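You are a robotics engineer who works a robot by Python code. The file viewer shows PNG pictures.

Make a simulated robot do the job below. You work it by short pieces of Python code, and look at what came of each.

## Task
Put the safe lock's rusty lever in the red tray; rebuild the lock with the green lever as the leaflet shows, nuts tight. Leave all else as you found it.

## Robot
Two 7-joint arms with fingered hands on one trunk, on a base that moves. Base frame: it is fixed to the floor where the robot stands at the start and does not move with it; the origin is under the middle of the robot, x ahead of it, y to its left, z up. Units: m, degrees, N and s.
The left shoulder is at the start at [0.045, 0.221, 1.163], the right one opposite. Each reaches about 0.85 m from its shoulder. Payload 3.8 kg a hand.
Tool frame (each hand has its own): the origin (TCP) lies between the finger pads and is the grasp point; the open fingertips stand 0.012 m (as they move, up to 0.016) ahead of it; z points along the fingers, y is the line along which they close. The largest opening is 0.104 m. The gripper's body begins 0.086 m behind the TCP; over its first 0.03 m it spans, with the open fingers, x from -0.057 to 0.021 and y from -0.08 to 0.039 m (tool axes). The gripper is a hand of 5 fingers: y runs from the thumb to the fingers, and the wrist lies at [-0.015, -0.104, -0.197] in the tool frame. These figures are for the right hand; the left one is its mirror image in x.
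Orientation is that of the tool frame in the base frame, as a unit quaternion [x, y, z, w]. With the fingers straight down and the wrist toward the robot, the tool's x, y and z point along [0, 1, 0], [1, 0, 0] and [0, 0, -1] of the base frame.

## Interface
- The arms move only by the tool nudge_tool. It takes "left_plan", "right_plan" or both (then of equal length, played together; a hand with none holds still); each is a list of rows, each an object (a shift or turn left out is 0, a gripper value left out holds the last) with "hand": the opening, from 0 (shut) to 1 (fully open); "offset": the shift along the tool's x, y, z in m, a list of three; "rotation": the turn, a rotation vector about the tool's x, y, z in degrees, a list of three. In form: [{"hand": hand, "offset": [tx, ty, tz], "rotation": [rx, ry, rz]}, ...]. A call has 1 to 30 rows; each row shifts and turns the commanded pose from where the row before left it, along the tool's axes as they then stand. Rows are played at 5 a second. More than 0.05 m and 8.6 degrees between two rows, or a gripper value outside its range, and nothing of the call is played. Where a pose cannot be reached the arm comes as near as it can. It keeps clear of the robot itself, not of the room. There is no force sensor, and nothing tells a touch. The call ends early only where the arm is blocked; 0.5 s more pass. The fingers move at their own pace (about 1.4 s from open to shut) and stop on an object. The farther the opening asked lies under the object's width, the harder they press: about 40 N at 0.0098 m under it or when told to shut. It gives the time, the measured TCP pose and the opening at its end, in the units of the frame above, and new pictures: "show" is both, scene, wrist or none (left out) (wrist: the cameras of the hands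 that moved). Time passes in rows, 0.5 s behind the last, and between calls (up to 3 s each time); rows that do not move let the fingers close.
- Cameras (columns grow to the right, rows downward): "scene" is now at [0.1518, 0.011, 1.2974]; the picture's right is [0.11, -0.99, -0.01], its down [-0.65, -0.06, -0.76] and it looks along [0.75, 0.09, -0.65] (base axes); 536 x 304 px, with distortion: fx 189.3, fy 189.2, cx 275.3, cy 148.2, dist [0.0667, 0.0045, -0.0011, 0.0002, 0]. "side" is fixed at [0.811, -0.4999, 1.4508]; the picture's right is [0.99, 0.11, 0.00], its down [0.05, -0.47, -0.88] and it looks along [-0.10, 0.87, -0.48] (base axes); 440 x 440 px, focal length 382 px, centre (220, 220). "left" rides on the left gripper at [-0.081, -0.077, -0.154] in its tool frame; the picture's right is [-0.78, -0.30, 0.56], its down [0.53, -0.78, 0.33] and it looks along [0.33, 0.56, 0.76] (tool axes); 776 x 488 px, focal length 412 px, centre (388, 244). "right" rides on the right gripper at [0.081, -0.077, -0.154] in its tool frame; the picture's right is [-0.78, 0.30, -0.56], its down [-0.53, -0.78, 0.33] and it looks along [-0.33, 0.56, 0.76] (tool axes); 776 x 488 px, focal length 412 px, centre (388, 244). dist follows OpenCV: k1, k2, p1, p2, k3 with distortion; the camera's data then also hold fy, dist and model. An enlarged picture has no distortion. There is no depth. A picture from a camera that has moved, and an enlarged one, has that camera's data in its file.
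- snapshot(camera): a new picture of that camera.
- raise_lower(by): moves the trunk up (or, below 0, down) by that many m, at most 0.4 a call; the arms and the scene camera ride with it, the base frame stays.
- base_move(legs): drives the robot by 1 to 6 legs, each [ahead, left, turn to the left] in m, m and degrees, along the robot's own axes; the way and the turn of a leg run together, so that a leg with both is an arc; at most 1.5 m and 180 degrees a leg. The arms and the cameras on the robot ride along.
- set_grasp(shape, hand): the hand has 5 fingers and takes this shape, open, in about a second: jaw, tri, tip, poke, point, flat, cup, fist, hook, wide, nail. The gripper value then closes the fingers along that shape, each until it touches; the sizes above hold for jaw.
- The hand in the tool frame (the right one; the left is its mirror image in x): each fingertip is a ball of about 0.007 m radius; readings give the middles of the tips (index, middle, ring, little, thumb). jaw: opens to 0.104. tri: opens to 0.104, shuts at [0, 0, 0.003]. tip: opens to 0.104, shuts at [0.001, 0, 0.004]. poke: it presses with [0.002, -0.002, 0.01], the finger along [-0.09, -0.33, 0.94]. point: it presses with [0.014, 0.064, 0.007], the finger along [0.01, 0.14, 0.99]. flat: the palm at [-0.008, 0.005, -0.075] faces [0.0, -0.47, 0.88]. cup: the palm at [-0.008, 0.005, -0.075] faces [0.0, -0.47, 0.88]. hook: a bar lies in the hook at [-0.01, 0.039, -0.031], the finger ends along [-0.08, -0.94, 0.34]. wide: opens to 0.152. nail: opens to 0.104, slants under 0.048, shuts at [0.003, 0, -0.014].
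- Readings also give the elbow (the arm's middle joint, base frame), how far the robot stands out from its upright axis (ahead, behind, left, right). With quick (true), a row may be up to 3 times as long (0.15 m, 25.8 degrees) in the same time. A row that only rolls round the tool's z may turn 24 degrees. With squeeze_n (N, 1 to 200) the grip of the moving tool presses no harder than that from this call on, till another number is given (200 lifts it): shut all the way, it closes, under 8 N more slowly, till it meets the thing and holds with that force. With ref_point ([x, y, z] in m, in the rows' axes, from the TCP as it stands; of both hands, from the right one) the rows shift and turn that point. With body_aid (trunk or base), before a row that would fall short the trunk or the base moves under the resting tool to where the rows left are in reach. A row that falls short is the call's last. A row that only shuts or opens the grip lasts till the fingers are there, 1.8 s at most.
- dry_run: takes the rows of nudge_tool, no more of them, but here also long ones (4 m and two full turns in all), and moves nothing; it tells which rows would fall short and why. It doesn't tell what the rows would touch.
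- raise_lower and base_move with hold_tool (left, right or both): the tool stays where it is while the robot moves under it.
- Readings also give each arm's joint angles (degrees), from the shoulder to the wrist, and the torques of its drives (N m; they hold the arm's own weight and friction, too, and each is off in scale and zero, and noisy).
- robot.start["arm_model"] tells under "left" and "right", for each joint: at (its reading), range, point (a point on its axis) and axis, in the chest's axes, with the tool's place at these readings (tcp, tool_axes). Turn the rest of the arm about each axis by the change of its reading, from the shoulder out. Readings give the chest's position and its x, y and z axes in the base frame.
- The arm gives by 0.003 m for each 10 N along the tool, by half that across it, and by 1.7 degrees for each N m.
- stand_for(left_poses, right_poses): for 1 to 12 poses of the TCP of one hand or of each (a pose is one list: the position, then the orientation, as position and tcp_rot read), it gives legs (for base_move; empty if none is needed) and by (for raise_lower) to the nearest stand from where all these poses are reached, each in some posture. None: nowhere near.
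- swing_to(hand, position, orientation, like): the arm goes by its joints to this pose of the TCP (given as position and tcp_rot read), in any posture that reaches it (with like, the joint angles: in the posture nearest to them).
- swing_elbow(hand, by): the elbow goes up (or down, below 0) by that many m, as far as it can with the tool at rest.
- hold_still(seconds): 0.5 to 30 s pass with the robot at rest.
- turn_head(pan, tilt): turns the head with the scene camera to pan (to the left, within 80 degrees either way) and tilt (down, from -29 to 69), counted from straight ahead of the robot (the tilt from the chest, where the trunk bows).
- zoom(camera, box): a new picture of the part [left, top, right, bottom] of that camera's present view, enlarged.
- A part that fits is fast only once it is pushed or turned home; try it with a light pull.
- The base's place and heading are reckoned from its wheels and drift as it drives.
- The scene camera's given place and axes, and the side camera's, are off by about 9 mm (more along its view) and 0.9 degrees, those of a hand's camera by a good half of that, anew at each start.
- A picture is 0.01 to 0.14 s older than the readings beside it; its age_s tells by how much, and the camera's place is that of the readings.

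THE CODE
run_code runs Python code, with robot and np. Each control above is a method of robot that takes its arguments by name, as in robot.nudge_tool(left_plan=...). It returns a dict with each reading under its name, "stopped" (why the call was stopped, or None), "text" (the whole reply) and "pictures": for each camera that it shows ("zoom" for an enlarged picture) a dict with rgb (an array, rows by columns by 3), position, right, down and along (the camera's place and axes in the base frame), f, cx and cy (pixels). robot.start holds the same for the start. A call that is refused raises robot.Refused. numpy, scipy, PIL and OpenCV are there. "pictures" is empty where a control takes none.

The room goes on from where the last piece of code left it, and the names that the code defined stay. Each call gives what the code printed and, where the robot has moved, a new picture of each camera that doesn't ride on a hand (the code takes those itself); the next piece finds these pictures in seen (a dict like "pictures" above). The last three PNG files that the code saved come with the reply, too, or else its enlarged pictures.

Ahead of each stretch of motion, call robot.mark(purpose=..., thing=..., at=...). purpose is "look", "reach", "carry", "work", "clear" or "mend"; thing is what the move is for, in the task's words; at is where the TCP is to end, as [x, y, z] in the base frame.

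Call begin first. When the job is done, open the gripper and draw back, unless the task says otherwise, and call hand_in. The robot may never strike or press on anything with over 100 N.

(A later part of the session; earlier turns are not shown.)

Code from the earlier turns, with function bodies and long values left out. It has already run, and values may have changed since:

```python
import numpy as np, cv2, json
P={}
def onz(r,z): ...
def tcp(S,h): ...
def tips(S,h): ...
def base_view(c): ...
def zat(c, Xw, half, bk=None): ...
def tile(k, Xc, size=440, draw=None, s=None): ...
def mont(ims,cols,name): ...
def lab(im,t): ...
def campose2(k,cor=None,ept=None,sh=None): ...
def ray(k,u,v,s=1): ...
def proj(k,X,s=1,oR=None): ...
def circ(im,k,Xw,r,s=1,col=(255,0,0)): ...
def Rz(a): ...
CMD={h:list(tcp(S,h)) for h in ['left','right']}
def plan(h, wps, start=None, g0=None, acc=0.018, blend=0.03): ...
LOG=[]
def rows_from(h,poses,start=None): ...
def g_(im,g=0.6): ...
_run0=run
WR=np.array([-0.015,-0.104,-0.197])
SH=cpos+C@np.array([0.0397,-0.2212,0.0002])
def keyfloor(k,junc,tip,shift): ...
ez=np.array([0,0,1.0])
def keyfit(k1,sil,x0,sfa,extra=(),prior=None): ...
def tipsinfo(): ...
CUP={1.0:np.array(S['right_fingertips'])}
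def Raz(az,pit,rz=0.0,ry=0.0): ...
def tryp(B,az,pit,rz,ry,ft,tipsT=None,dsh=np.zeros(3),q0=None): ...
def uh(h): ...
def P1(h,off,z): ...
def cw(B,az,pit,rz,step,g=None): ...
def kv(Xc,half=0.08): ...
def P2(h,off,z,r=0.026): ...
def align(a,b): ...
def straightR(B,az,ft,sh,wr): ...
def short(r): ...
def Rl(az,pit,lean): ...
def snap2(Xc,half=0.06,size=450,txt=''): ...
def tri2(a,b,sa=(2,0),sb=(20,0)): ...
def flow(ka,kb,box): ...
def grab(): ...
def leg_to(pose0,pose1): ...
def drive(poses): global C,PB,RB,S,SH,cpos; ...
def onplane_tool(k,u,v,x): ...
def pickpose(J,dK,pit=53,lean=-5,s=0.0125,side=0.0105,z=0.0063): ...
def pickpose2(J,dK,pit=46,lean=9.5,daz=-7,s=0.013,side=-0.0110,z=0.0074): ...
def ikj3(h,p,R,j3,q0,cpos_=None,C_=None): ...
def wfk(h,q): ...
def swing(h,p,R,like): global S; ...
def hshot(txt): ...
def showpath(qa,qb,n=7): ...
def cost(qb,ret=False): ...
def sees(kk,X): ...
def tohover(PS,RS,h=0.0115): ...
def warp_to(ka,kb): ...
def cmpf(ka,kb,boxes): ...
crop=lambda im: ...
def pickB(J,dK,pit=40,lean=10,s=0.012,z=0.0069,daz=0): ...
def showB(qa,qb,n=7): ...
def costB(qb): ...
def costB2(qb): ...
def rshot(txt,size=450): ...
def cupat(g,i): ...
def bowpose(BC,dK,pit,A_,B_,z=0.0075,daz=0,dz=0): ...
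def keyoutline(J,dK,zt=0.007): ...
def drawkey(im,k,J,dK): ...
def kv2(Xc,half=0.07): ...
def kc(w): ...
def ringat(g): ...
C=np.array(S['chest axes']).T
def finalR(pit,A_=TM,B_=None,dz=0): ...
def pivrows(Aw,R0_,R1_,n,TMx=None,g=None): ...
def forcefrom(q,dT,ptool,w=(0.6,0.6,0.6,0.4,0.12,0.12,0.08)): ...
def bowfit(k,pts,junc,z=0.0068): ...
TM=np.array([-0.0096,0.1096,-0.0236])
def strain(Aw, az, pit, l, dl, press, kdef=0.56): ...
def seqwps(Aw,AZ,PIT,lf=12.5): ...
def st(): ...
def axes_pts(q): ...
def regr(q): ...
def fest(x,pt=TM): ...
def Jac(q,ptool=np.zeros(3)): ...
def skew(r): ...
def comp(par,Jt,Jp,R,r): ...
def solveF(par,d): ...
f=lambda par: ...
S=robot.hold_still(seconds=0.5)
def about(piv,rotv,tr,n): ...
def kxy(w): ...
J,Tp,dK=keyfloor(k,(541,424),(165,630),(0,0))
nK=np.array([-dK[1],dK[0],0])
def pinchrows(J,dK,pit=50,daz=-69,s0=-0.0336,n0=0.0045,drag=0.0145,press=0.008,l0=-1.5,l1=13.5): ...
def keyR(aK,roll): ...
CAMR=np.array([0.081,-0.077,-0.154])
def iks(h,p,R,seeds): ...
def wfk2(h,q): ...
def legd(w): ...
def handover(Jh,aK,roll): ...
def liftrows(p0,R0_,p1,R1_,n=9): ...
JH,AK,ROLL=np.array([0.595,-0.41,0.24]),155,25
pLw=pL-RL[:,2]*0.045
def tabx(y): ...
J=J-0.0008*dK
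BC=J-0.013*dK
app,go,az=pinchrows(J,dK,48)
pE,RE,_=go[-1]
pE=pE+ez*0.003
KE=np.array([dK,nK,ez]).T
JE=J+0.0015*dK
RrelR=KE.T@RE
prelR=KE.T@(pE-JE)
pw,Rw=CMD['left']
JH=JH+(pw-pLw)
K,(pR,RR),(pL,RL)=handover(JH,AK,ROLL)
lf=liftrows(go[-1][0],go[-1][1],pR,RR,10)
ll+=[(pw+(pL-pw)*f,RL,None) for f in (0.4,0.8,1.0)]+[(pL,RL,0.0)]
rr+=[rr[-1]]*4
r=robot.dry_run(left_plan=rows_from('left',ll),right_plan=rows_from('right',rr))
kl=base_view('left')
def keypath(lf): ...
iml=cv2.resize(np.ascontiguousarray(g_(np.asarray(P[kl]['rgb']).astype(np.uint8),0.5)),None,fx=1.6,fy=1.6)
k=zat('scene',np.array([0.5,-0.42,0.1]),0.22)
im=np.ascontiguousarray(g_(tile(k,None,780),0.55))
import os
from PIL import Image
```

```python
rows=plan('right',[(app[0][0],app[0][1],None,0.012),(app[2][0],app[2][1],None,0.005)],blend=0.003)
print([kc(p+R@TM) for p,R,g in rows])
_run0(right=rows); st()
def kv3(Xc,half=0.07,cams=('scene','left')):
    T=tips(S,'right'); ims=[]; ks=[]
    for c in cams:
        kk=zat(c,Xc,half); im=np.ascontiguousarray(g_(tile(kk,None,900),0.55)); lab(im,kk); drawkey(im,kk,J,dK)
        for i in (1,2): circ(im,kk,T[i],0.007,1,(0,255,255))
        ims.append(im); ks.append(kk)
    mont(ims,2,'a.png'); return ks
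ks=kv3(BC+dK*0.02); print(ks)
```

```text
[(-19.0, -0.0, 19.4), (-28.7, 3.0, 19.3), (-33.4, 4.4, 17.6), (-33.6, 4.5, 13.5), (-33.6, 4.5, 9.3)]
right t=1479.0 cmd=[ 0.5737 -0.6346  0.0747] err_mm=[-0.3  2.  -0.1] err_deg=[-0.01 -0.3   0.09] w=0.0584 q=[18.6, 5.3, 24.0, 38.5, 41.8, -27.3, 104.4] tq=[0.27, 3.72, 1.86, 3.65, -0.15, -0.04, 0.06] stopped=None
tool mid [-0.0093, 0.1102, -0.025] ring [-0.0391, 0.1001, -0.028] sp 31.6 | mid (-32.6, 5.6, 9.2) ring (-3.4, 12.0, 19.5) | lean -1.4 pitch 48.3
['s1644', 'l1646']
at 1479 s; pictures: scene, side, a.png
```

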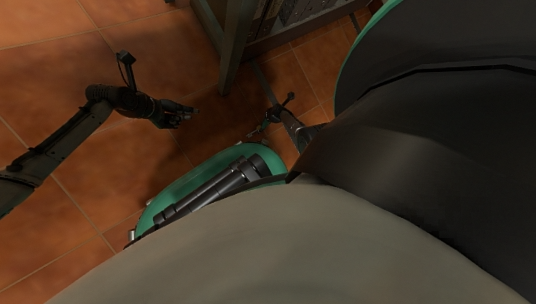

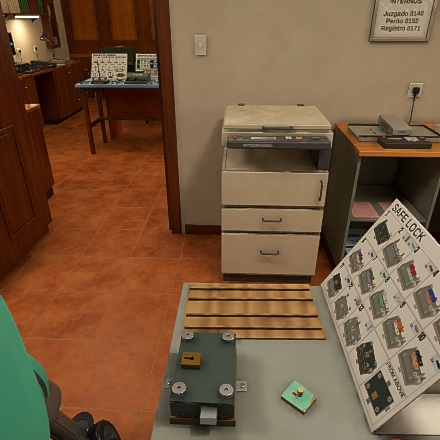

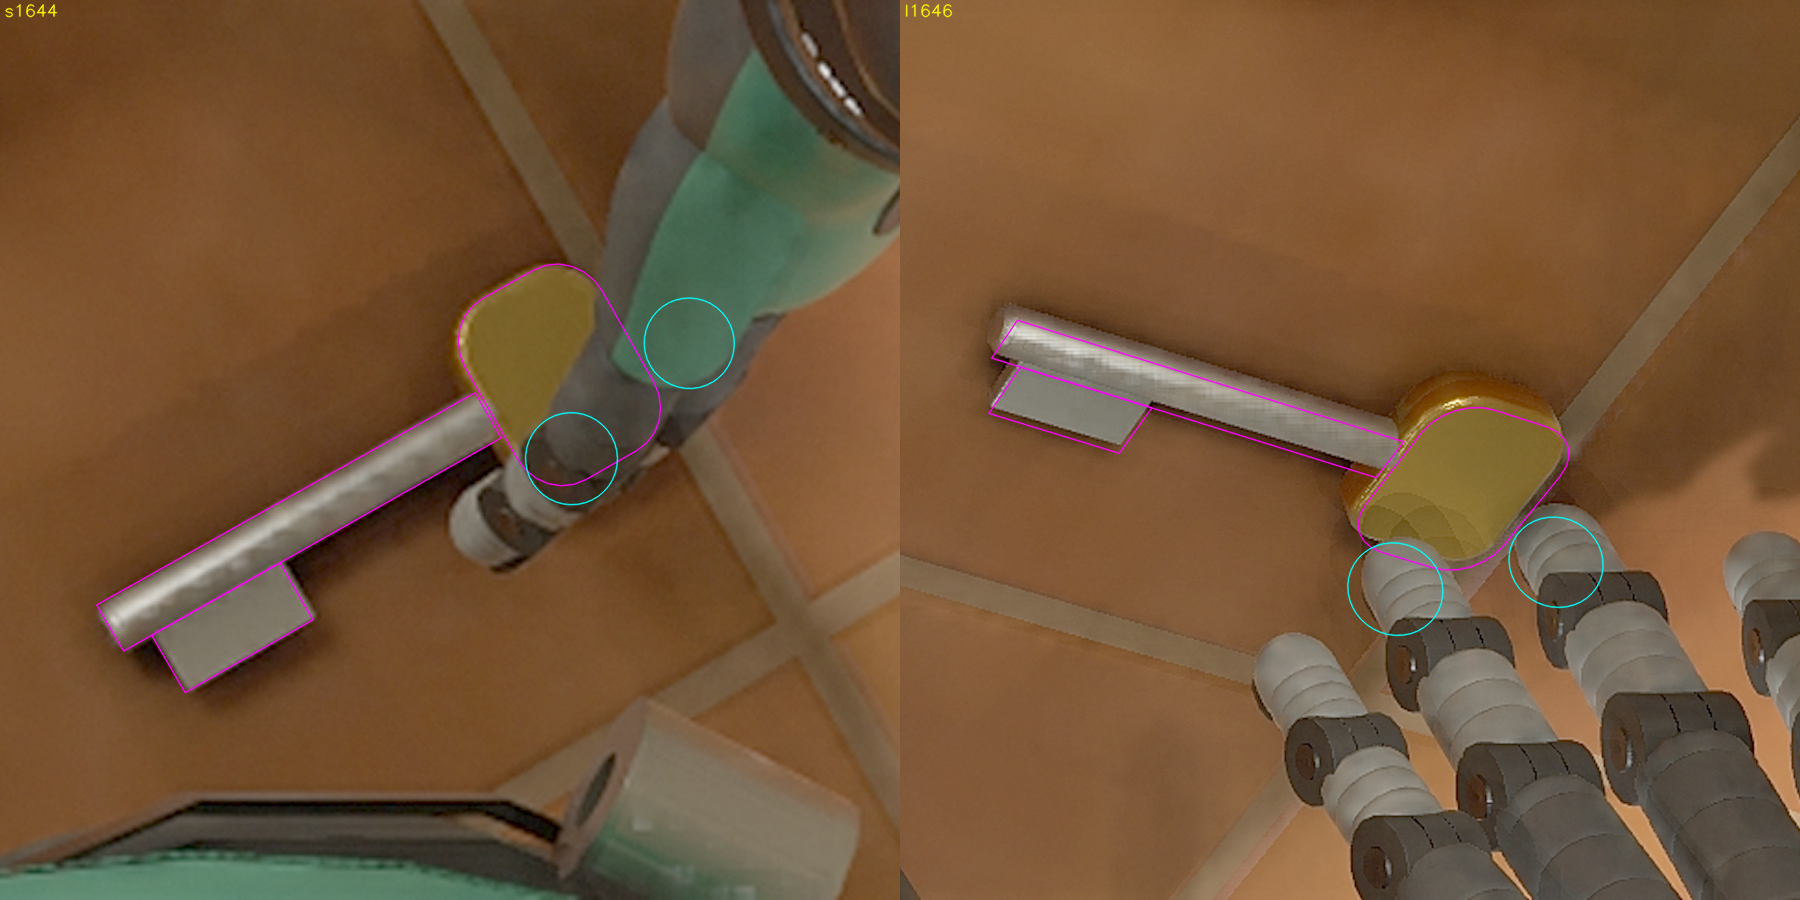

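```python
go2=[(p-0.0005*dK,R,g) for p,R,g in go]
robot.mark(purpose='mend',thing='key',at=[float(x) for x in go2[-1][0]])
_run0(right=go2); st(); print(fest(LOG[-1])[1])
ks=kv3(BC+dK*0.02); print(ks)
```

```text
time: 1481.2
left_position: [0.6243, -0.3717, 0.2616]
left_tcp_rot: [0.184, 0.823, -0.523, -0.119]
left_gripper_width: 0.0469
left_shape: tri
left_fingertips: [[-0.0089, 0.0306, 0.004], [0.0086, 0.0301, 0.0041], [0.0252, -0.0083, -0.0547], [0.0359, -0.0076, -0.0616], [0.0007, -0.0302, 0.0029]]
left_joint angles: [55.6, 12.6, -74.2, 64.6, 62.2, -55.3, 98.6]
left_joint torques: [9.79, -1.35, 4.06, 5.27, 0.36, 0.08, 0.21]
left_elbow: [0.4773, -0.0399, 0.6096]
right_position: [0.5782, -0.6453, 0.06]
right_tcp_rot: [0.779, -0.52, 0.179, -0.301]
right_gripper_width: 0.0585
right_shape: cup
right_fingertips: [[0.0186, 0.098, -0.0265], [-0.0102, 0.1097, -0.0241], [-0.038, 0.0997, -0.0255], [-0.0636, 0.076, -0.0384], [0.0544, 0.0402, -0.0334]]
right_joint angles: [29.5, 18.5, -24.8, 22.1, 64.7, -19.4, 128.3]
right_joint torques: [-0.32, 5.48, 1.59, -1.21, -0.5, -0.02, 0.14]
right_elbow: [0.4415, -0.6094, 0.5905]
right joints allow a turn about the tool's z of: [10.0, 0.0]
trunk travel left (down, up): [-0.002, 0.455]
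robot x, y, heading: [0.2294, -0.3307, 7.5]
stands out: [0.505, 0.357, 0.353, 0.437]
chest position: [0.3473, -0.3134, 0.8926]
chest axes: [[0.8532, 0.1101, -0.5098], [-0.1286, 0.9917, -0.0009], [0.5054, 0.0663, 0.8603]]
head pan, tilt: [-40.1, 62.0]
stopped in row 4 (right hand): the arm was blocked; the commanded pose is now the measured one
right t=1481.2 cmd=[ 0.5657 -0.617   0.0704] err_mm=[ 12.5 -28.3 -10.4] err_deg=[11.32 12.63 -1.46] w=0.0585 q=[29.5, 18.5, -24.8, 22.1, 64.7, -19.4, 128.3] tq=[-0.32, 5.48, 1.59, -1.21, -0.5, -0.02, 0.14] stopped=stopped in row 4 (right hand): the arm was blocked; the commanded pose is now the measured one
Traceback (most recent call last):
  File "code478", line 3, in <module>
    _run0(right=go2); st(); print(fest(LOG[-1])[1])
    ~~~~~^^^^^^^^^^^
  File "code38", line 18, in run
    raise RuntimeError('stopped: '+str(S['stopped']))
RuntimeError: stopped: stopped in row 4 (right hand): the arm was blocked; the commanded pose is now the measured one
at 1481 s; pictures: scene, side
```

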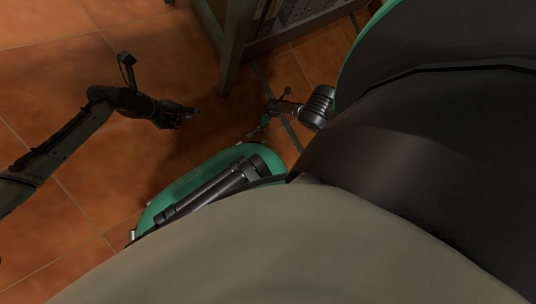

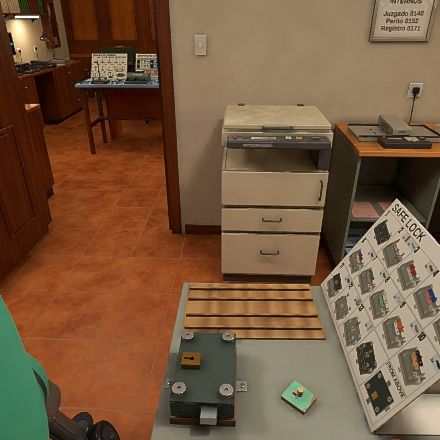

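```python
CMD['right']=[x.copy() for x in tcp(S,'right')]; st(); print(np.linalg.norm(CMD['right'][0]+CMD['right'][1]@WR-SH))
ks=kv3(BC+dK*0.02,0.1); print(ks)
print([ (np.round(x['offset'],4).tolist(),np.round(x['rotation'],2).tolist()) for x in rows_from('right',go2,start=(app[2][0],app[2][1]))])
```

```text
tool mid [-0.0102, 0.1097, -0.0241] ring [-0.038, 0.0997, -0.0255] sp 29.6 | mid (-45.4, 8.4, 6.7) ring (-17.3, 11.7, 15.2) | lean -2.0 pitch 41.0
0.6182157190367757
['s1648', 'l1650']
[([0.0006, 0.0038, 0.0032], [0.0, 0.0, 0.0]), ([-0.0009, 0.0037, 0.0034], [0.0, 0.0, 0.0]), ([-0.0062, 0.0001, 0.0001], [0.0, 0.0, 0.0]), ([-0.0072, 0.0001, 0.0001], [0.0, 0.0, 0.0]), ([-0.006, 0.0005, 0.0004], [0.0, 3.01, -3.34]), ([-0.0066, 0.0006, 0.0005], [0.0, 3.35, -3.72]), ([-0.0061, 0.0006, 0.0005], [0.0, 3.68, -4.09]), ([0.0076, -0.0021, -0.0019], [0.0, 0.0, 0.0]), ([0.0064, -0.0008, -0.0007], [0.0, 0.0, 0.0]), ([0.001, -0.0014, -0.0012], [0.0, 0.0, 0.0])]
at 1481 s; pictures: a.png
```

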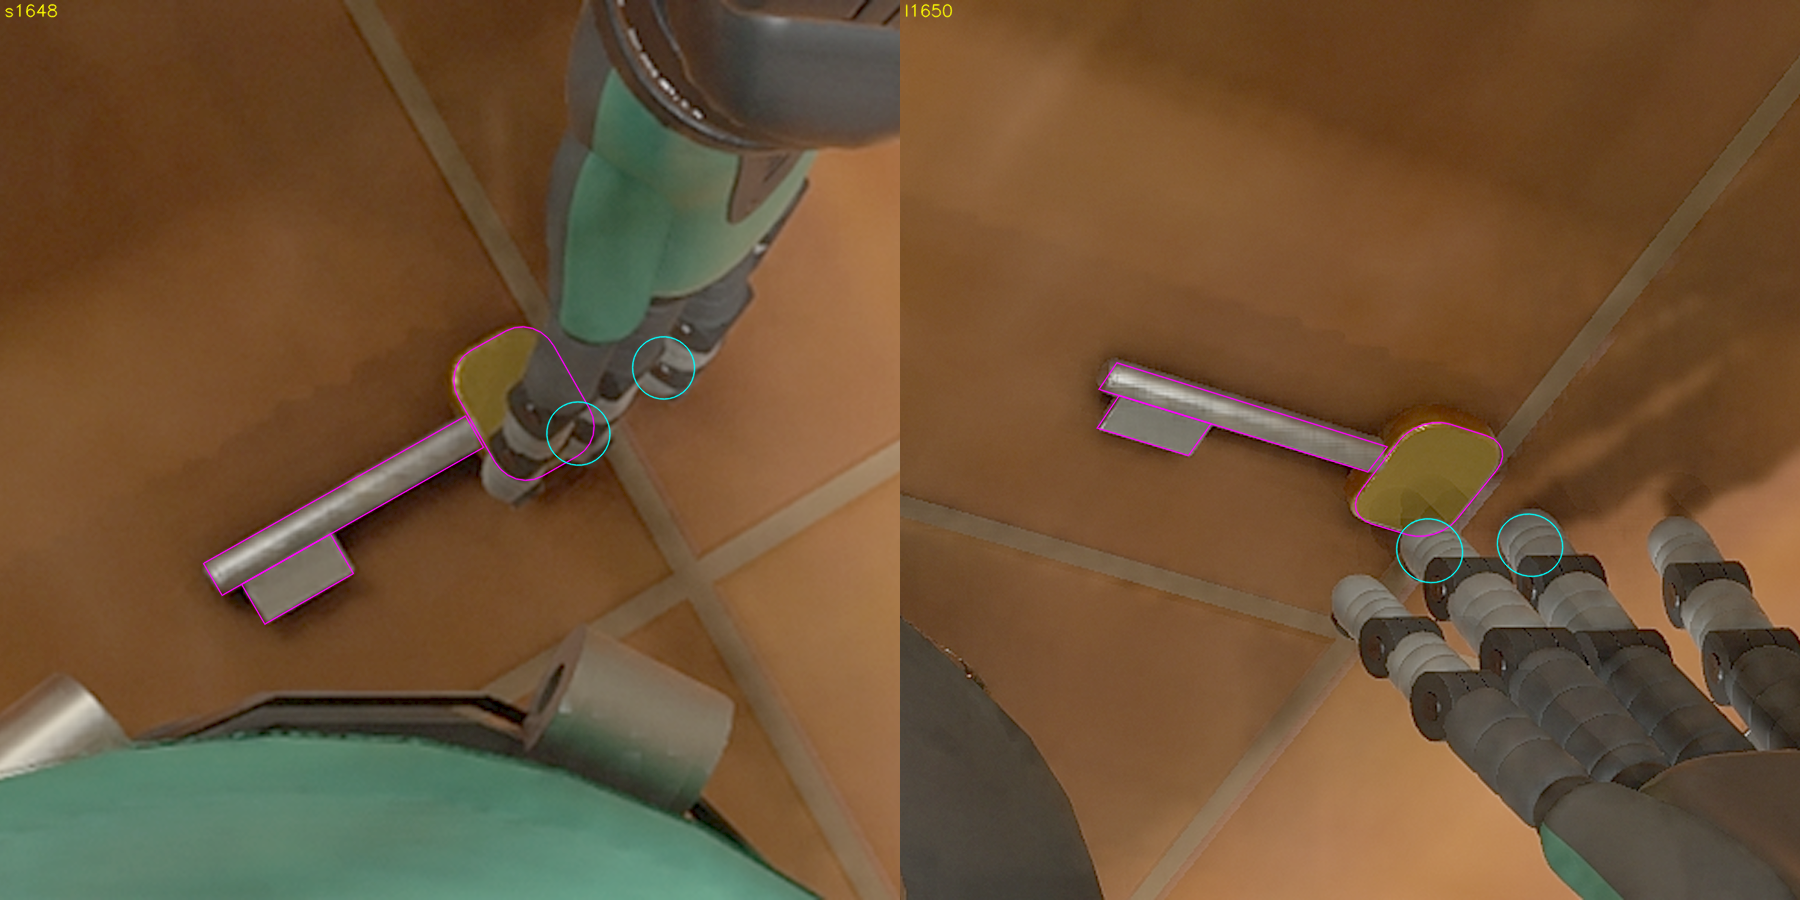

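```python
bx,by,bh=S['robot x, y, heading']; RB=Rz(bh); PB=np.array([bx,by,0])
cpos=np.array([0.3472,-0.3137,0.8895]); SH=cpos+C@np.array([0.0397,-0.2212,0.0002]); print(RB.T@(SH-PB))
qn=np.array([25,10,-25,33,50,-25,80.])
for hrel in (145,160,175):
  for ax,ay in ((0.27,-0.33),(0.29,-0.32),(0.25,-0.345)):
    for pit in (48,52):
        d_=uh(hrel+bh); n_=uh(hrel+bh+90); A_=PB+RB@np.array([ax,ay,0.004]); J_=A_+0.0336*d_-0.0045*n_
        a_,g_rows,az_=pinchrows(J_,d_,pit); q=qn; out=[]
        for i in (1,4,6,9):
            q,e=ikj3('right',g_rows[i][0],g_rows[i][1],-25,q); out.append(np.round(q[4:]).astype(int).tolist())
        print(hrel,ax,ay,pit,round(max(np.linalg.norm(x[0]+x[1]@WR-SH) for x in g_rows),4),out,'tip',np.round(RB.T@(J_+0.0685*d_-PB),3)[:2])
```

```text
[ 0.1529 -0.2198  0.8693]
145 0.27 -0.33 48 0.6151 [[61, -26, 75], [61, -20, 74], [114, -8, 18], [83, -8, 50]] tip [ 0.189 -0.268]
145 0.27 -0.33 52 0.6171 [[74, -28, 62], [78, -22, 58], [126, -14, 7], [109, -12, 25]] tip [ 0.189 -0.268]
145 0.29 -0.32 48 0.6179 [[59, -26, 75], [58, -21, 77], [99, -7, 33], [71, -8, 62]] tip [ 0.209 -0.258]
145 0.29 -0.32 52 0.6194 [[73, -28, 62], [74, -22, 61], [118, -13, 15], [99, -12, 35]] tip [ 0.209 -0.258]
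145 0.25 -0.345 48 0.6151 [[65, -25, 71], [68, -19, 68], [130, -9, 3], [103, -8, 31]] tip [ 0.169 -0.283]
145 0.25 -0.345 52 0.6178 [[79, -28, 57], [86, -22, 51], [135, -16, -2], [121, -14, 14]] tip [ 0.169 -0.283]
160 0.27 -0.33 48 0.6167 [[57, -29, 63], [63, -23, 57], [114, -14, 4], [95, -13, 25]] tip [ 0.176 -0.291]
160 0.27 -0.33 52 0.6198 [[69, -31, 51], [77, -26, 44], [120, -21, -3], [107, -19, 13]] tip [ 0.176 -0.291]
160 0.29 -0.32 48 0.617 [[56, -29, 64], [60, -23, 60], [106, -14, 12], [86, -14, 33]] tip [ 0.196 -0.281]
160 0.29 -0.32 52 0.6197 [[68, -31, 52], [74, -26, 47], [114, -20, 4], [100, -19, 20]] tip [ 0.196 -0.281]
160 0.25 -0.345 48 0.6186 [[61, -28, 60], [70, -22, 51], [125, -16, -7], [108, -14, 12]] tip [ 0.156 -0.306]
160 0.25 -0.345 52 0.6221 [[74, -31, 48], [83, -26, 38], [129, -24, -12], [116, -20, 5]] tip [ 0.156 -0.306]
175 0.27 -0.33 48 0.6207 [[53, -31, 52], [64, -25, 42], [113, -21, -11], [97, -19, 8]] tip [ 0.169 -0.317]
175 0.27 -0.33 52 0.6245 [[64, -34, 42], [74, -29, 31], [118, -28, -18], [103, -25, 2]] tip [ 0.169 -0.317]
175 0.29 -0.32 48 0.6201 [[52, -31, 53], [60, -26, 45], [107, -20, -4], [91, -19, 15]] tip [ 0.189 -0.307]
175 0.29 -0.32 52 0.6238 [[63, -34, 42], [71, -30, 34], [115, -28, -14], [123, -32, -26]] tip [ 0.189 -0.307]
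175 0.25 -0.345 48 0.6231 [[57, -30, 49], [69, -24, 37], [125, -24, -24], [107, -20, -1]] tip [ 0.149 -0.332]
175 0.25 -0.345 52 0.6271 [[68, -33, 38], [80, -29, 26], [122, -29, -21], [111, -27, -6]] tip [ 0.149 -0.332]
at 1481 s; pictures: none, as the robot has not moved
```

```python
def pushrows(J,hd0,hd1,s,u0,u1,pit=48,lean=-2,z=0.009,n=9):
    out=[]
    def P_(hd,u,zz,gap=0.0):
        R=Rl(u,pit,lean); w=J+s*uh(hd)-(0.0103+gap)*uh(hd+90); w[2]=zz; return (w-R@TM,R,None)
    out=[P_(hd0,u0,0.022,0.006),P_(hd0,u0,z,0.004)]
    for i in range(1,n+1): f=i/n; out.append(P_(hd0+(hd1-hd0)*f,u0+(u1-u0)*f,z))
    out.append(P_(hd1,u1,0.024,0.003)); return out
HD=np.degrees(np.arctan2(dK[1],dK[0])); HD1=171
p,R=CMD['right']
for db in ((-0.03,0.0),(-0.04,0.01),(-0.05,0.015),(-0.05,0.03)):
    sh=-np.array([db[0],db[1],0])
    a_,g_rows,az_=pinchrows(J+sh,uh(HD1),46); A_=g_rows[0][0]+g_rows[0][1]@TM
    print(db,'plant in base',np.round(RB.T@(A_-PB),3)[:2],'reach',round(max(np.linalg.norm(x[0]+x[1]@WR-SH) for x in g_rows),4))
    for s_,u0,u1 in ((0.035,45,100),(0.045,45,100)):
        pr=pushrows(J+sh,HD,HD1,s_,u0,u1)
        rows=[(p+ez*0.015,R,None)]+pr+a_[:1]+g_rows
        r=robot.dry_run(right_plan=rows_from('right',rows)); t=r['text'].split('\n')[0]
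        print('    ',s_,u0,u1,t[28:170] if 'fall short' in t else 'OK',round(max(np.linalg.norm(x[0]+x[1]@WR-SH) for x in pr),4))
```

```text
(-0.03, 0.0) plant in base [ 0.279 -0.346] reach 0.6197
     0.035 45 100 OK 0.6034
     0.045 45 100 OK 0.6024
(-0.04, 0.01) plant in base [ 0.288 -0.357] reach 0.6224
     0.035 45 100 OK 0.6067
     0.045 45 100 OK 0.6056
(-0.05, 0.015) plant in base [ 0.297 -0.363] reach 0.6244
     0.035 45 100  row 21 (row 21: the arm is stretched; short by 0.005 m and 4.0 degrees; another posture of the arm reaches the last pose; with body_aid the r 0.6097
     0.045 45 100  row 21 (row 21: the arm is stretched; short by 0.005 m and 4.0 degrees; another posture of the arm reaches the last pose; with body_aid the r 0.6085
(-0.05, 0.03) plant in base [ 0.295 -0.378] reach 0.6275
     0.035 45 100  row 21, 22 (row 21: the arm is stretched; short by 0.007 m and 6.0 degrees; another posture of the arm reaches the last pose; with body_aid t 0.6117
     0.045 45 100  row 21, 22 (row 21: the arm is stretched; short by 0.007 m and 6.0 degrees; another posture of the arm reaches the last pose; with body_aid t 0.6102
at 1481 s; pictures: scene, side
```

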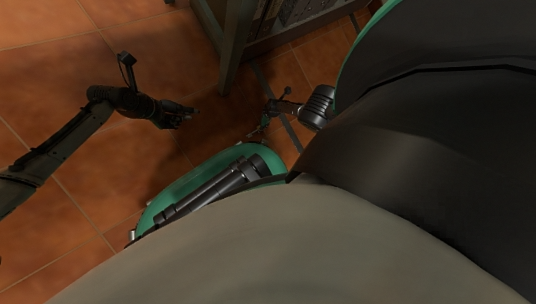

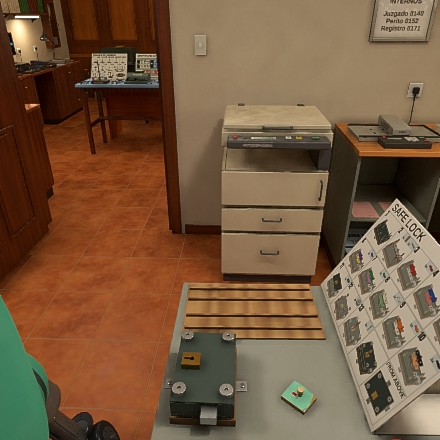

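```python
robot.mark(purpose='mend',thing='key',at=[0.48,-0.56,0.07])
p,R=CMD['right']; _run0(right=[(p+ez*0.006,R,None),(p+ez*0.016,R,None)])
drive([[bx-0.032,by-0.01,bh]]); st()
pr=pushrows(J,HD,HD1+2,0.042,45,100)
rows=plan('right',[(pr[0][0],pr[0][1],None,0.03)])+[(0.5*(pr[0][0]+pr[1][0])-ez*0.001,pr[0][1],None)]+pr[1:-1]
print([kc(p+R@TM) for p,R,g in rows])
r=robot.dry_run(right_plan=rows_from('right',rows+pr[-1:])); print(short(r)); assert short(r)=='OK'
n0=len(rows)-11
_run0(right=rows[:n0]); st(); ks=kv3(BC+dK*0.02,0.1); print(ks)
```

```text
right t=1482.3 cmd=[ 0.5782 -0.6453  0.076 ] err_mm=[-0.6  6.   2.1] err_deg=[ 1.2  -3.51  0.55] w=0.0591 q=[19.3, 23.3, -23.9, 40.2, 54.6, -19.3, 141.9] tq=[0.19, 6.46, 2.6, 1.86, 0.0, 0.18, 0.08] stopped=None
[[-0.0331, -0.0059, 0.0]] None [0.1965, -0.3417, 7.4] [0.506, 0.353, 0.352, 0.432] 1483.6
tool mid [-0.0087, 0.1082, -0.0218] ring [-0.038, 0.0997, -0.0255] sp 30.7 | mid (-47.0, 33.4, 16.6) ring (-18.7, 40.6, 26.0) | lean -1.6 pitch 44.7
[(-37.2, 30.4, 17.5), (-20.0, 20.8, 18.5), (-1.9, 10.3, 19.6), (16.4, -0.7, 20.6), (33.5, -11.0, 21.5), (42.0, -16.3, 22.0), (42.0, -15.3, 14.5), (42.0, -14.3, 9.0), (43.1, -3.7, 9.0), (43.1, 3.0, 9.0), (42.2, 9.6, 9.0), (40.2, 16.0, 9.0), (37.2, 22.0, 9.0), (33.4, 27.5, 9.0), (28.7, 32.3, 9.0), (23.4, 36.4, 9.0), (17.5, 39.6, 9.0)]
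OK
right t=1485.5 cmd=[ 0.5755 -0.5288  0.0873] err_mm=[-0.3  0.2  1.2] err_deg=[0.29 0.09 0.12] w=0.0588 q=[21.3, 18.8, -28.6, 47.8, 38.8, -23.8, 140.9] tq=[1.57, 4.83, 2.7, 3.15, -0.02, 0.15, 0.04] stopped=None
tool mid [-0.0091, 0.1074, -0.0207] ring [-0.038, 0.0988, -0.0255] sp 30.5 | mid (44.5, -19.0, 22.7) ring (67.1, -1.5, 33.5) | lean -2.3 pitch 48.1
['s1652', 'l1654']
at 1486 s; pictures: scene, side, a.png
```

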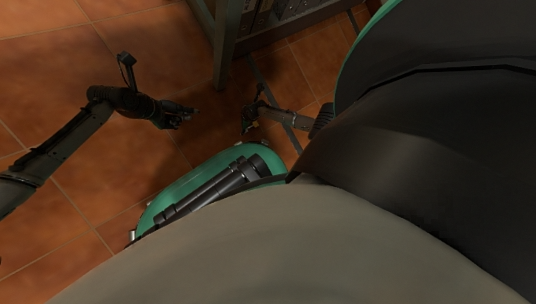

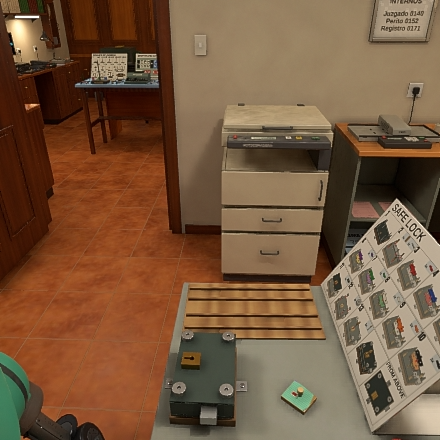

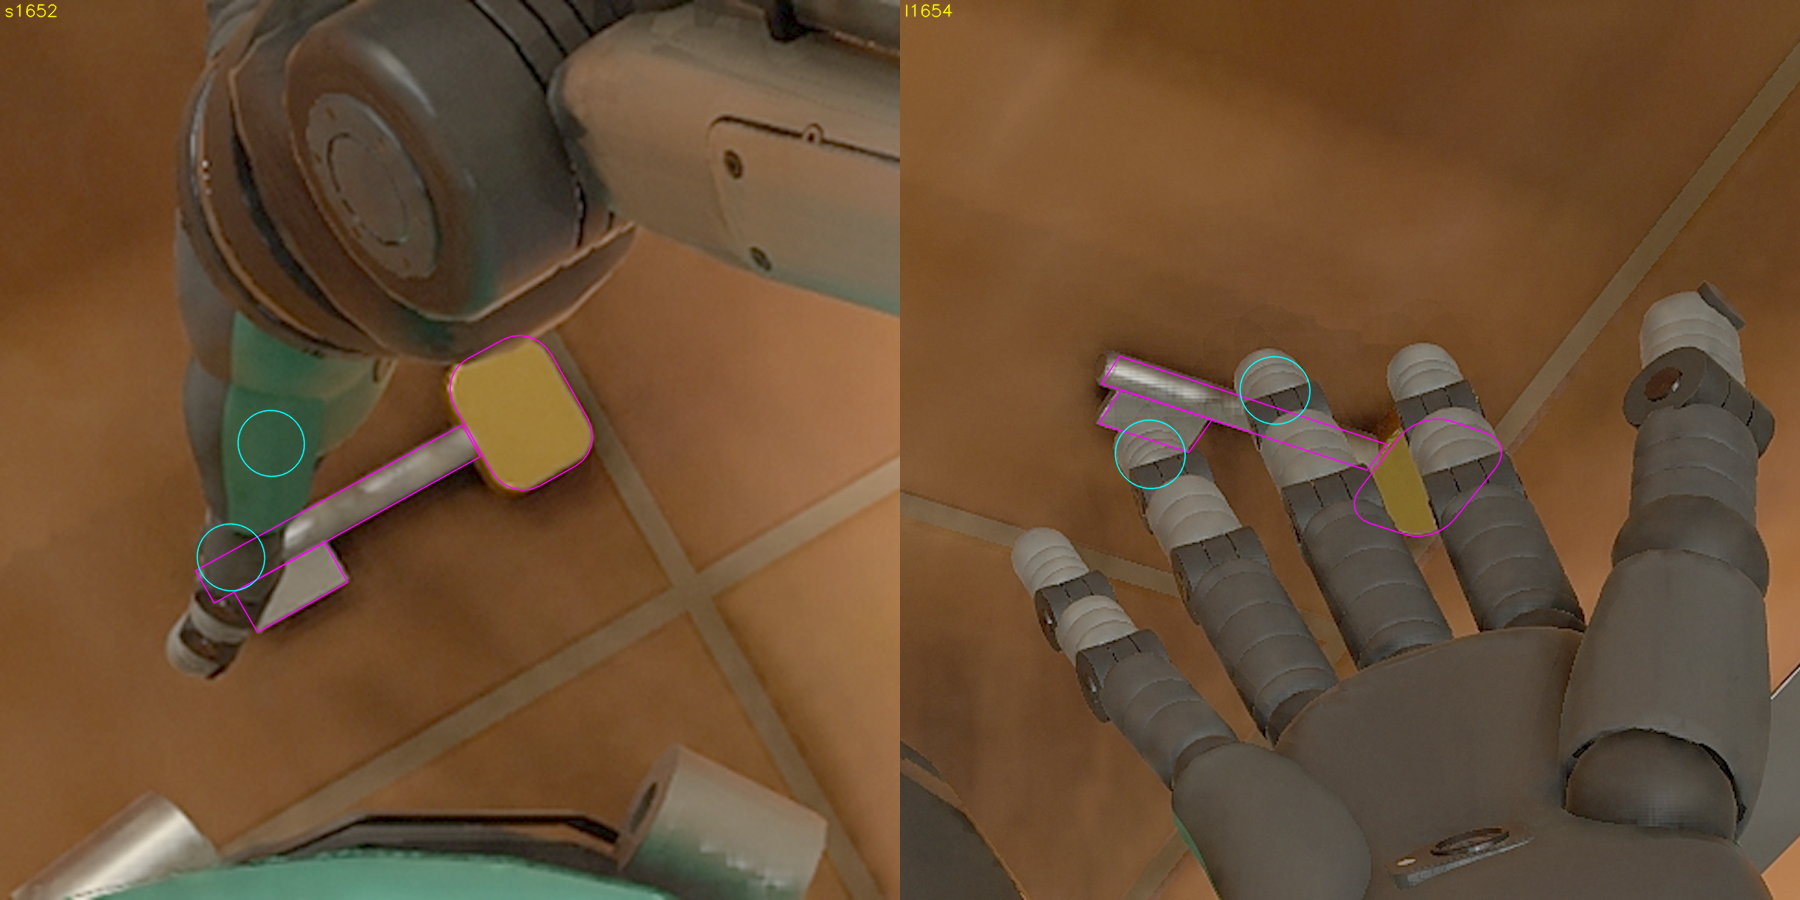

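```python
rr=[(p-ez*0.0007,R,g) for p,R,g in rows[n0:]]+[pr[-1]]
_run0(right=rr); st()
ks=kv3(np.array([0.465,-0.625,0.004]),0.1); print(ks)
```

```text
right t=1488.6 cmd=[ 0.4447 -0.5176  0.0893] err_mm=[-0.8  0.3  2. ] err_deg=[ 0.07 -0.21 -0.16] w=0.0588 q=[19.9, 31.0, -53.4, 55.2, 48.0, -22.0, 102.6] tq=[0.13, 5.54, 2.23, 2.53, -0.12, -0.1, 0.1] stopped=None
tool mid [-0.0091, 0.1074, -0.0207] ring [-0.038, 0.0988, -0.0255] sp 30.5 | mid (24.5, 39.8, 25.6) ring (23.2, 68.4, 36.1) | lean -1.8 pitch 48.0
['s1656', 'l1658']
at 1489 s; pictures: scene, side, a.png
```

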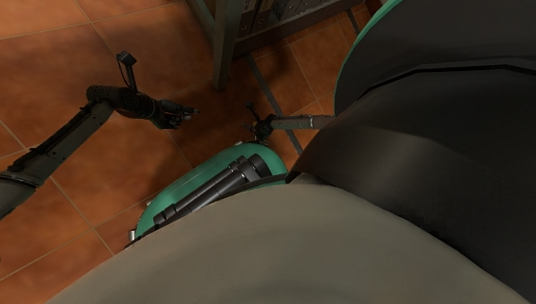

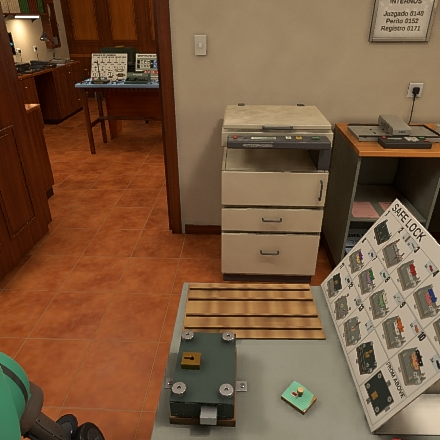

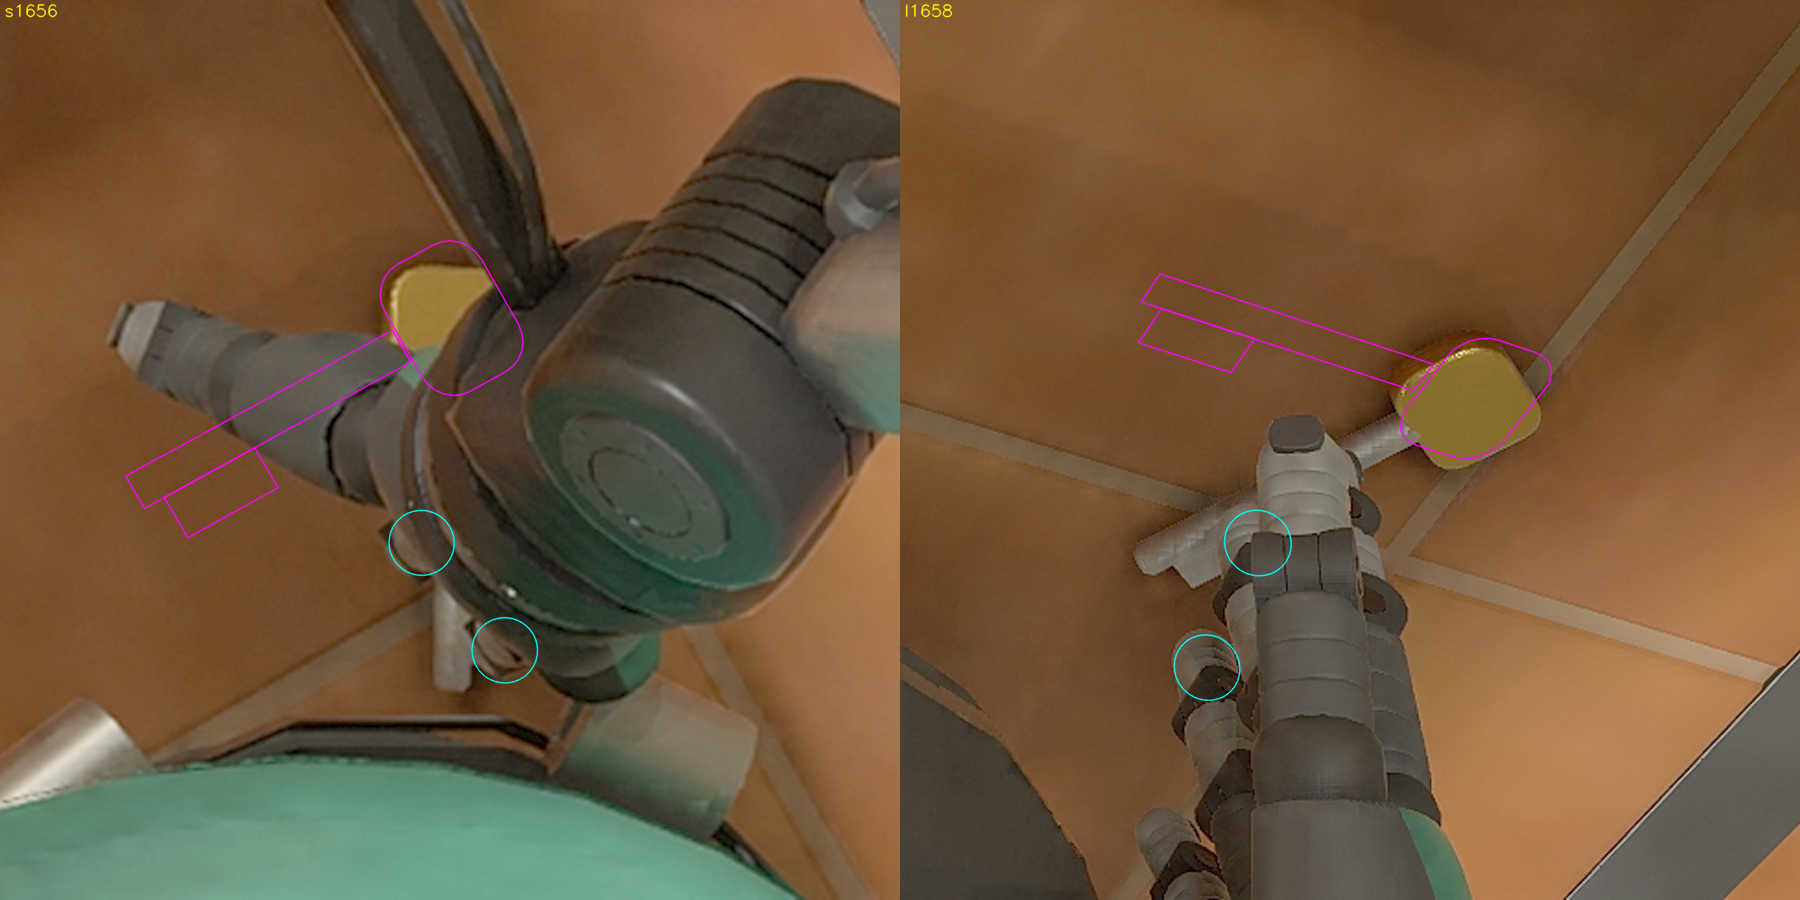

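```python
a,b,d=keyfloor(ks[1],(508,434),(244,562),(0,0))
Tp=onz(ray(ks[0],452,690),0.004); e1=onz(ray(ks[0],420,267),0.006); e2=onz(ray(ks[0],480,268),0.006); s1=onz(ray(ks[0],450,600),0.004)
print(Tp,np.degrees(np.arctan2(*(Tp-s1)[[1,0]])),np.degrees(np.arctan2(*(e2-e1)[[1,0]]))+270,(Tp-e1)@d)
dK=d; nK=np.array([-dK[1],dK[0],0]); J=Tp-0.0685*dK; J[2]=0.004; BC=J-0.013*dK; HD=np.degrees(np.arctan2(dK[1],dK[0]))
qn=np.array(S['right_joint angles'])
for hd in (HD,HD+15):
  d_=uh(hd); J_=BC+0.013*d_
  for pit in (44,48,52,55):
    a_,g_rows,az_=pinchrows(J_,d_,pit)
    for j3 in (-53,-25):
        q=qn; out=[]
        for i in (1,4,5,6,9):
            q,e=ikj3('right',g_rows[i][0],g_rows[i][1],j3,q); out.append(np.round(q[4:]).astype(int).tolist())
        print(round(hd),pit,j3,round(max(np.linalg.norm(x[0]+x[1]@WR-SH) for x in g_rows),4),out)
print('plant in base',RB.T@(J-0.0336*dK-PB),'tip',RB.T@(Tp-PB))
```

```text
junction [ 0.4739 -0.6342  0.004 ] tip [ 0.4167 -0.6011  0.004 ] len 0.0661 az 149.9
[ 0.4161 -0.602   0.004 ] 153.443938016022 154.74063711442602 0.0932730848624517
150 44 -53 0.619 [[79, -19, 84], [69, -11, 95], [63, -4, 99], [53, 5, 108], [121, 3, 41]]
150 44 -25 0.619 [[57, -24, 79], [55, -18, 82], [61, -10, 74], [126, -5, 8], [66, -5, 70]]
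150 48 -53 0.6197 [[98, -20, 66], [98, -12, 66], [127, -7, 36], [12, 9, 149], [13, 4, 150]]
150 48 -25 0.6197 [[72, -25, 65], [74, -19, 64], [89, -13, 48], [134, -11, 1], [107, -9, 29]]
150 52 -53 0.6224 [[116, -24, 47], [122, -16, 42], [147, -13, 16], [180, -16, -19], [176, -11, -14]]
150 52 -25 0.6224 [[88, -28, 49], [91, -22, 47], [108, -18, 29], [139, -18, -4], [124, -15, 13]]
150 55 -53 0.6255 [[127, -29, 36], [146, -30, 14], [160, -29, 0], [176, -25, -15], [173, -32, -14]]
150 55 -25 0.6255 [[97, -31, 38], [103, -26, 35], [118, -23, 18], [143, -26, -10], [131, -20, 6]]
165 44 -53 0.6197 [[73, -20, 76], [73, -13, 75], [97, -6, 50], [2, 8, 145], [-10, 3, 158]]
165 44 -25 0.6197 [[53, -25, 69], [57, -19, 65], [74, -13, 47], [126, -11, -6], [94, -9, 27]]
165 48 -53 0.6213 [[90, -22, 59], [98, -15, 51], [126, -11, 22], [169, -15, -22], [158, -9, -10]]
165 48 -25 0.6213 [[66, -27, 56], [73, -22, 50], [91, -17, 30], [128, -17, -8], [109, -14, 14]]
165 52 -53 0.6248 [[108, -27, 40], [116, -21, 33], [138, -19, 10], [164, -24, -19], [157, -17, -9]]
165 52 -25 0.6248 [[80, -30, 41], [87, -26, 36], [104, -23, 17], [132, -25, -14], [117, -21, 5]]
165 55 -53 0.6287 [[117, -31, 31], [128, -27, 20], [146, -27, 0], [162, -27, -16], [157, -24, -10]]
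165 55 -25 0.6287 [[88, -33, 32], [98, -30, 23], [115, -29, 4], [130, -29, -12], [133, -33, -17]]
plant in base [ 0.2652 -0.3485  0.004 ] tip [ 0.1842 -0.2864  0.004 ]
at 1489 s; pictures: none, as the robot has not moved
```

```python
HD=152.8; dK=uh(HD); nK=np.array([-dK[1],dK[0],0]); J=Tp-0.0685*dK; J[2]=0.004; BC=J-0.013*dK
for pit in (50,52,54):
    a_,g_rows,az_=pinchrows(J,dK,pit,l0=0.5)
    for j3 in (-25,-5,15):
        q=np.array([25,10,j3,33,70,-25,50.]); out=[]
        for i in (1,4,5,6,9):
            q,e=ikj3('right',g_rows[i][0],g_rows[i][1],j3,q); out.append(np.round(q[4:]).astype(int).tolist())
        print(pit,j3,[round(float(np.linalg.norm(x[0]+x[1]@WR-SH)),4) for x in (g_rows[1],g_rows[3],g_rows[6])],np.round(q[:2]),out)
for db in ((0.0,-0.015),(-0.01,-0.025)):
  sh=-np.array([db[0],db[1],0])
  for pit in (50,52):
    a_,g_rows,az_=pinchrows(J+sh,dK,pit,l0=0.5); q=np.array([25,10,-10,33,70,-25,50.]); out=[]
    for i in (1,4,5,6,9):
        q,e=ikj3('right',g_rows[i][0],g_rows[i][1],-10,q); out.append(np.round(q[4:]).astype(int).tolist())
    print(db,pit,[round(float(np.linalg.norm(x[0]+x[1]@WR-SH)),4) for x in (g_rows[1],g_rows[3],g_rows[6])],out)
```

```text
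50 -25 [0.6185, 0.6158, 0.6192] [19. 18.] [[78, -25, 57], [85, -19, 50], [107, -14, 26], [132, -14, 0], [115, -12, 20]]
50 -5 [0.6185, 0.6158, 0.6192] [17. 12.] [[61, -29, 54], [68, -24, 47], [86, -19, 28], [106, -18, 7], [90, -18, 24]]
50 15 [0.6185, 0.6158, 0.6192] [18.  6.] [[45, -32, 49], [53, -28, 41], [68, -24, 25], [85, -22, 8], [72, -23, 22]]
52 -25 [0.6201, 0.6174, 0.6208] [19. 19.] [[85, -26, 49], [93, -21, 42], [114, -18, 19], [135, -18, -3], [121, -15, 13]]
52 -5 [0.6201, 0.6174, 0.6208] [18. 13.] [[67, -30, 47], [75, -25, 40], [92, -22, 22], [110, -21, 2], [96, -20, 19]]
52 15 [0.6201, 0.6174, 0.6208] [18.  7.] [[50, -33, 44], [58, -30, 36], [73, -26, 21], [89, -25, 4], [77, -25, 18]]
54 -25 [0.6222, 0.6195, 0.6228] [20. 19.] [[93, -28, 40], [101, -23, 34], [120, -21, 13], [139, -23, -8], [126, -19, 8]]
54 -5 [0.6222, 0.6195, 0.6228] [19. 14.] [[74, -31, 40], [81, -28, 34], [98, -25, 16], [116, -25, -4], [101, -23, 14]]
54 15 [0.6222, 0.6195, 0.6228] [19.  8.] [[56, -34, 37], [63, -32, 31], [78, -28, 16], [94, -28, -3], [81, -28, 14]]
(0.0, -0.015) 50 [0.616, 0.6134, 0.6169] [[60, -28, 60], [67, -22, 53], [84, -17, 34], [106, -15, 11], [90, -15, 29]]
(0.0, -0.015) 52 [0.6174, 0.6147, 0.6183] [[67, -29, 54], [74, -24, 46], [92, -19, 27], [111, -18, 7], [97, -17, 23]]
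(-0.01, -0.025) 50 [0.6166, 0.6137, 0.6164] [[58, -28, 62], [63, -22, 57], [79, -17, 39], [101, -14, 16], [84, -15, 35]]
(-0.01, -0.025) 52 [0.6178, 0.6149, 0.6175] [[64, -29, 56], [70, -24, 50], [87, -19, 32], [106, -17, 11], [92, -17, 28]]
at 1489 s; pictures: none, as the robot has not moved
```

```python
app,go,az=pinchrows(J,dK,48.5,l0=0.5)
q=np.array([25,10,5,33,50,-25,60.])
for i in (1,4,5,6,9):
    q,e=ikj3('right',go[i][0],go[i][1],5,q); print(np.round(q),round(np.linalg.norm(go[i][0]+go[i][1]@WR-SH),4))
qh,e=ikj3('right',app[0][0],app[0][1],8,np.array([20,10,5,43,40,-30,60.])); qn=np.array(S['right_joint angles']); print(np.round(qh))
zs=[round(float((CUP[1.0]@wfk('right',qn+(qh-qn)*t)[1].T+wfk('right',qn+(qh-qn)*t)[0])[:,2].min()*1000)) for t in np.linspace(0,1,9)]; print(zs)
print([kc(wfk('right',qn+(qh-qn)*t)[0]+wfk('right',qn+(qh-qn)*t)[1]@TM) for t in np.linspace(0,1,9)])
assert min(zs)>17
robot.mark(purpose='mend',thing='key',at=[float(x) for x in go[0][0]])
swing('right',app[0][0],app[0][1],qh); st()
ks=kv3(BC+dK*0.02); print(ks)
```

```text
[ 26.  10.   5.  26.  49. -29.  55.] 0.6176
[ 21.   9.   5.  31.  56. -25.  48.] 0.6137
[ 19.   9.   5.  29.  72. -20.  31.] 0.6154
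[ 20.   8.   5.  25.  92. -18.  11.] 0.6183
[ 17.   9.   5.  34.  77. -18.  27.] 0.6113
[ 18.   9.   8.  43.  39. -36.  65.]
[27, 27, 28, 29, 30, 29, 27, 24, 20]
[(37.1, -9.4, 26.2), (7.9, -24.9, 26.5), (-16.9, -33.4, 27.7), (-36.4, -35.8, 28.7), (-49.8, -33.1, 29.1), (-56.4, -26.4, 28.4), (-56.1, -16.9, 26.6), (-48.4, -6.2, 23.4), (-33.6, 4.5, 19.3)]
right t=1490.8 cmd=[ 0.5235 -0.5639  0.0858] err_mm=[ 0.1 -0.4 -0.3] err_deg=[-0.11  0.1  -0.15] w=0.0588 q=[17.8, 8.9, 8.0, 43.3, 38.9, -36.0, 65.3] tq=[1.23, 4.02, 2.24, 3.88, -0.15, 0.13, 0.09] stopped=None
tool mid [-0.0091, 0.1074, -0.0207] ring [-0.0363, 0.099, -0.0249] sp 28.8 | mid (-32.8, 1.5, 18.9) ring (-6.4, 8.9, 27.8) | lean 0.4 pitch 48.4
['s1660', 'l1662']
at 1491 s; pictures: scene, side, a.png
```

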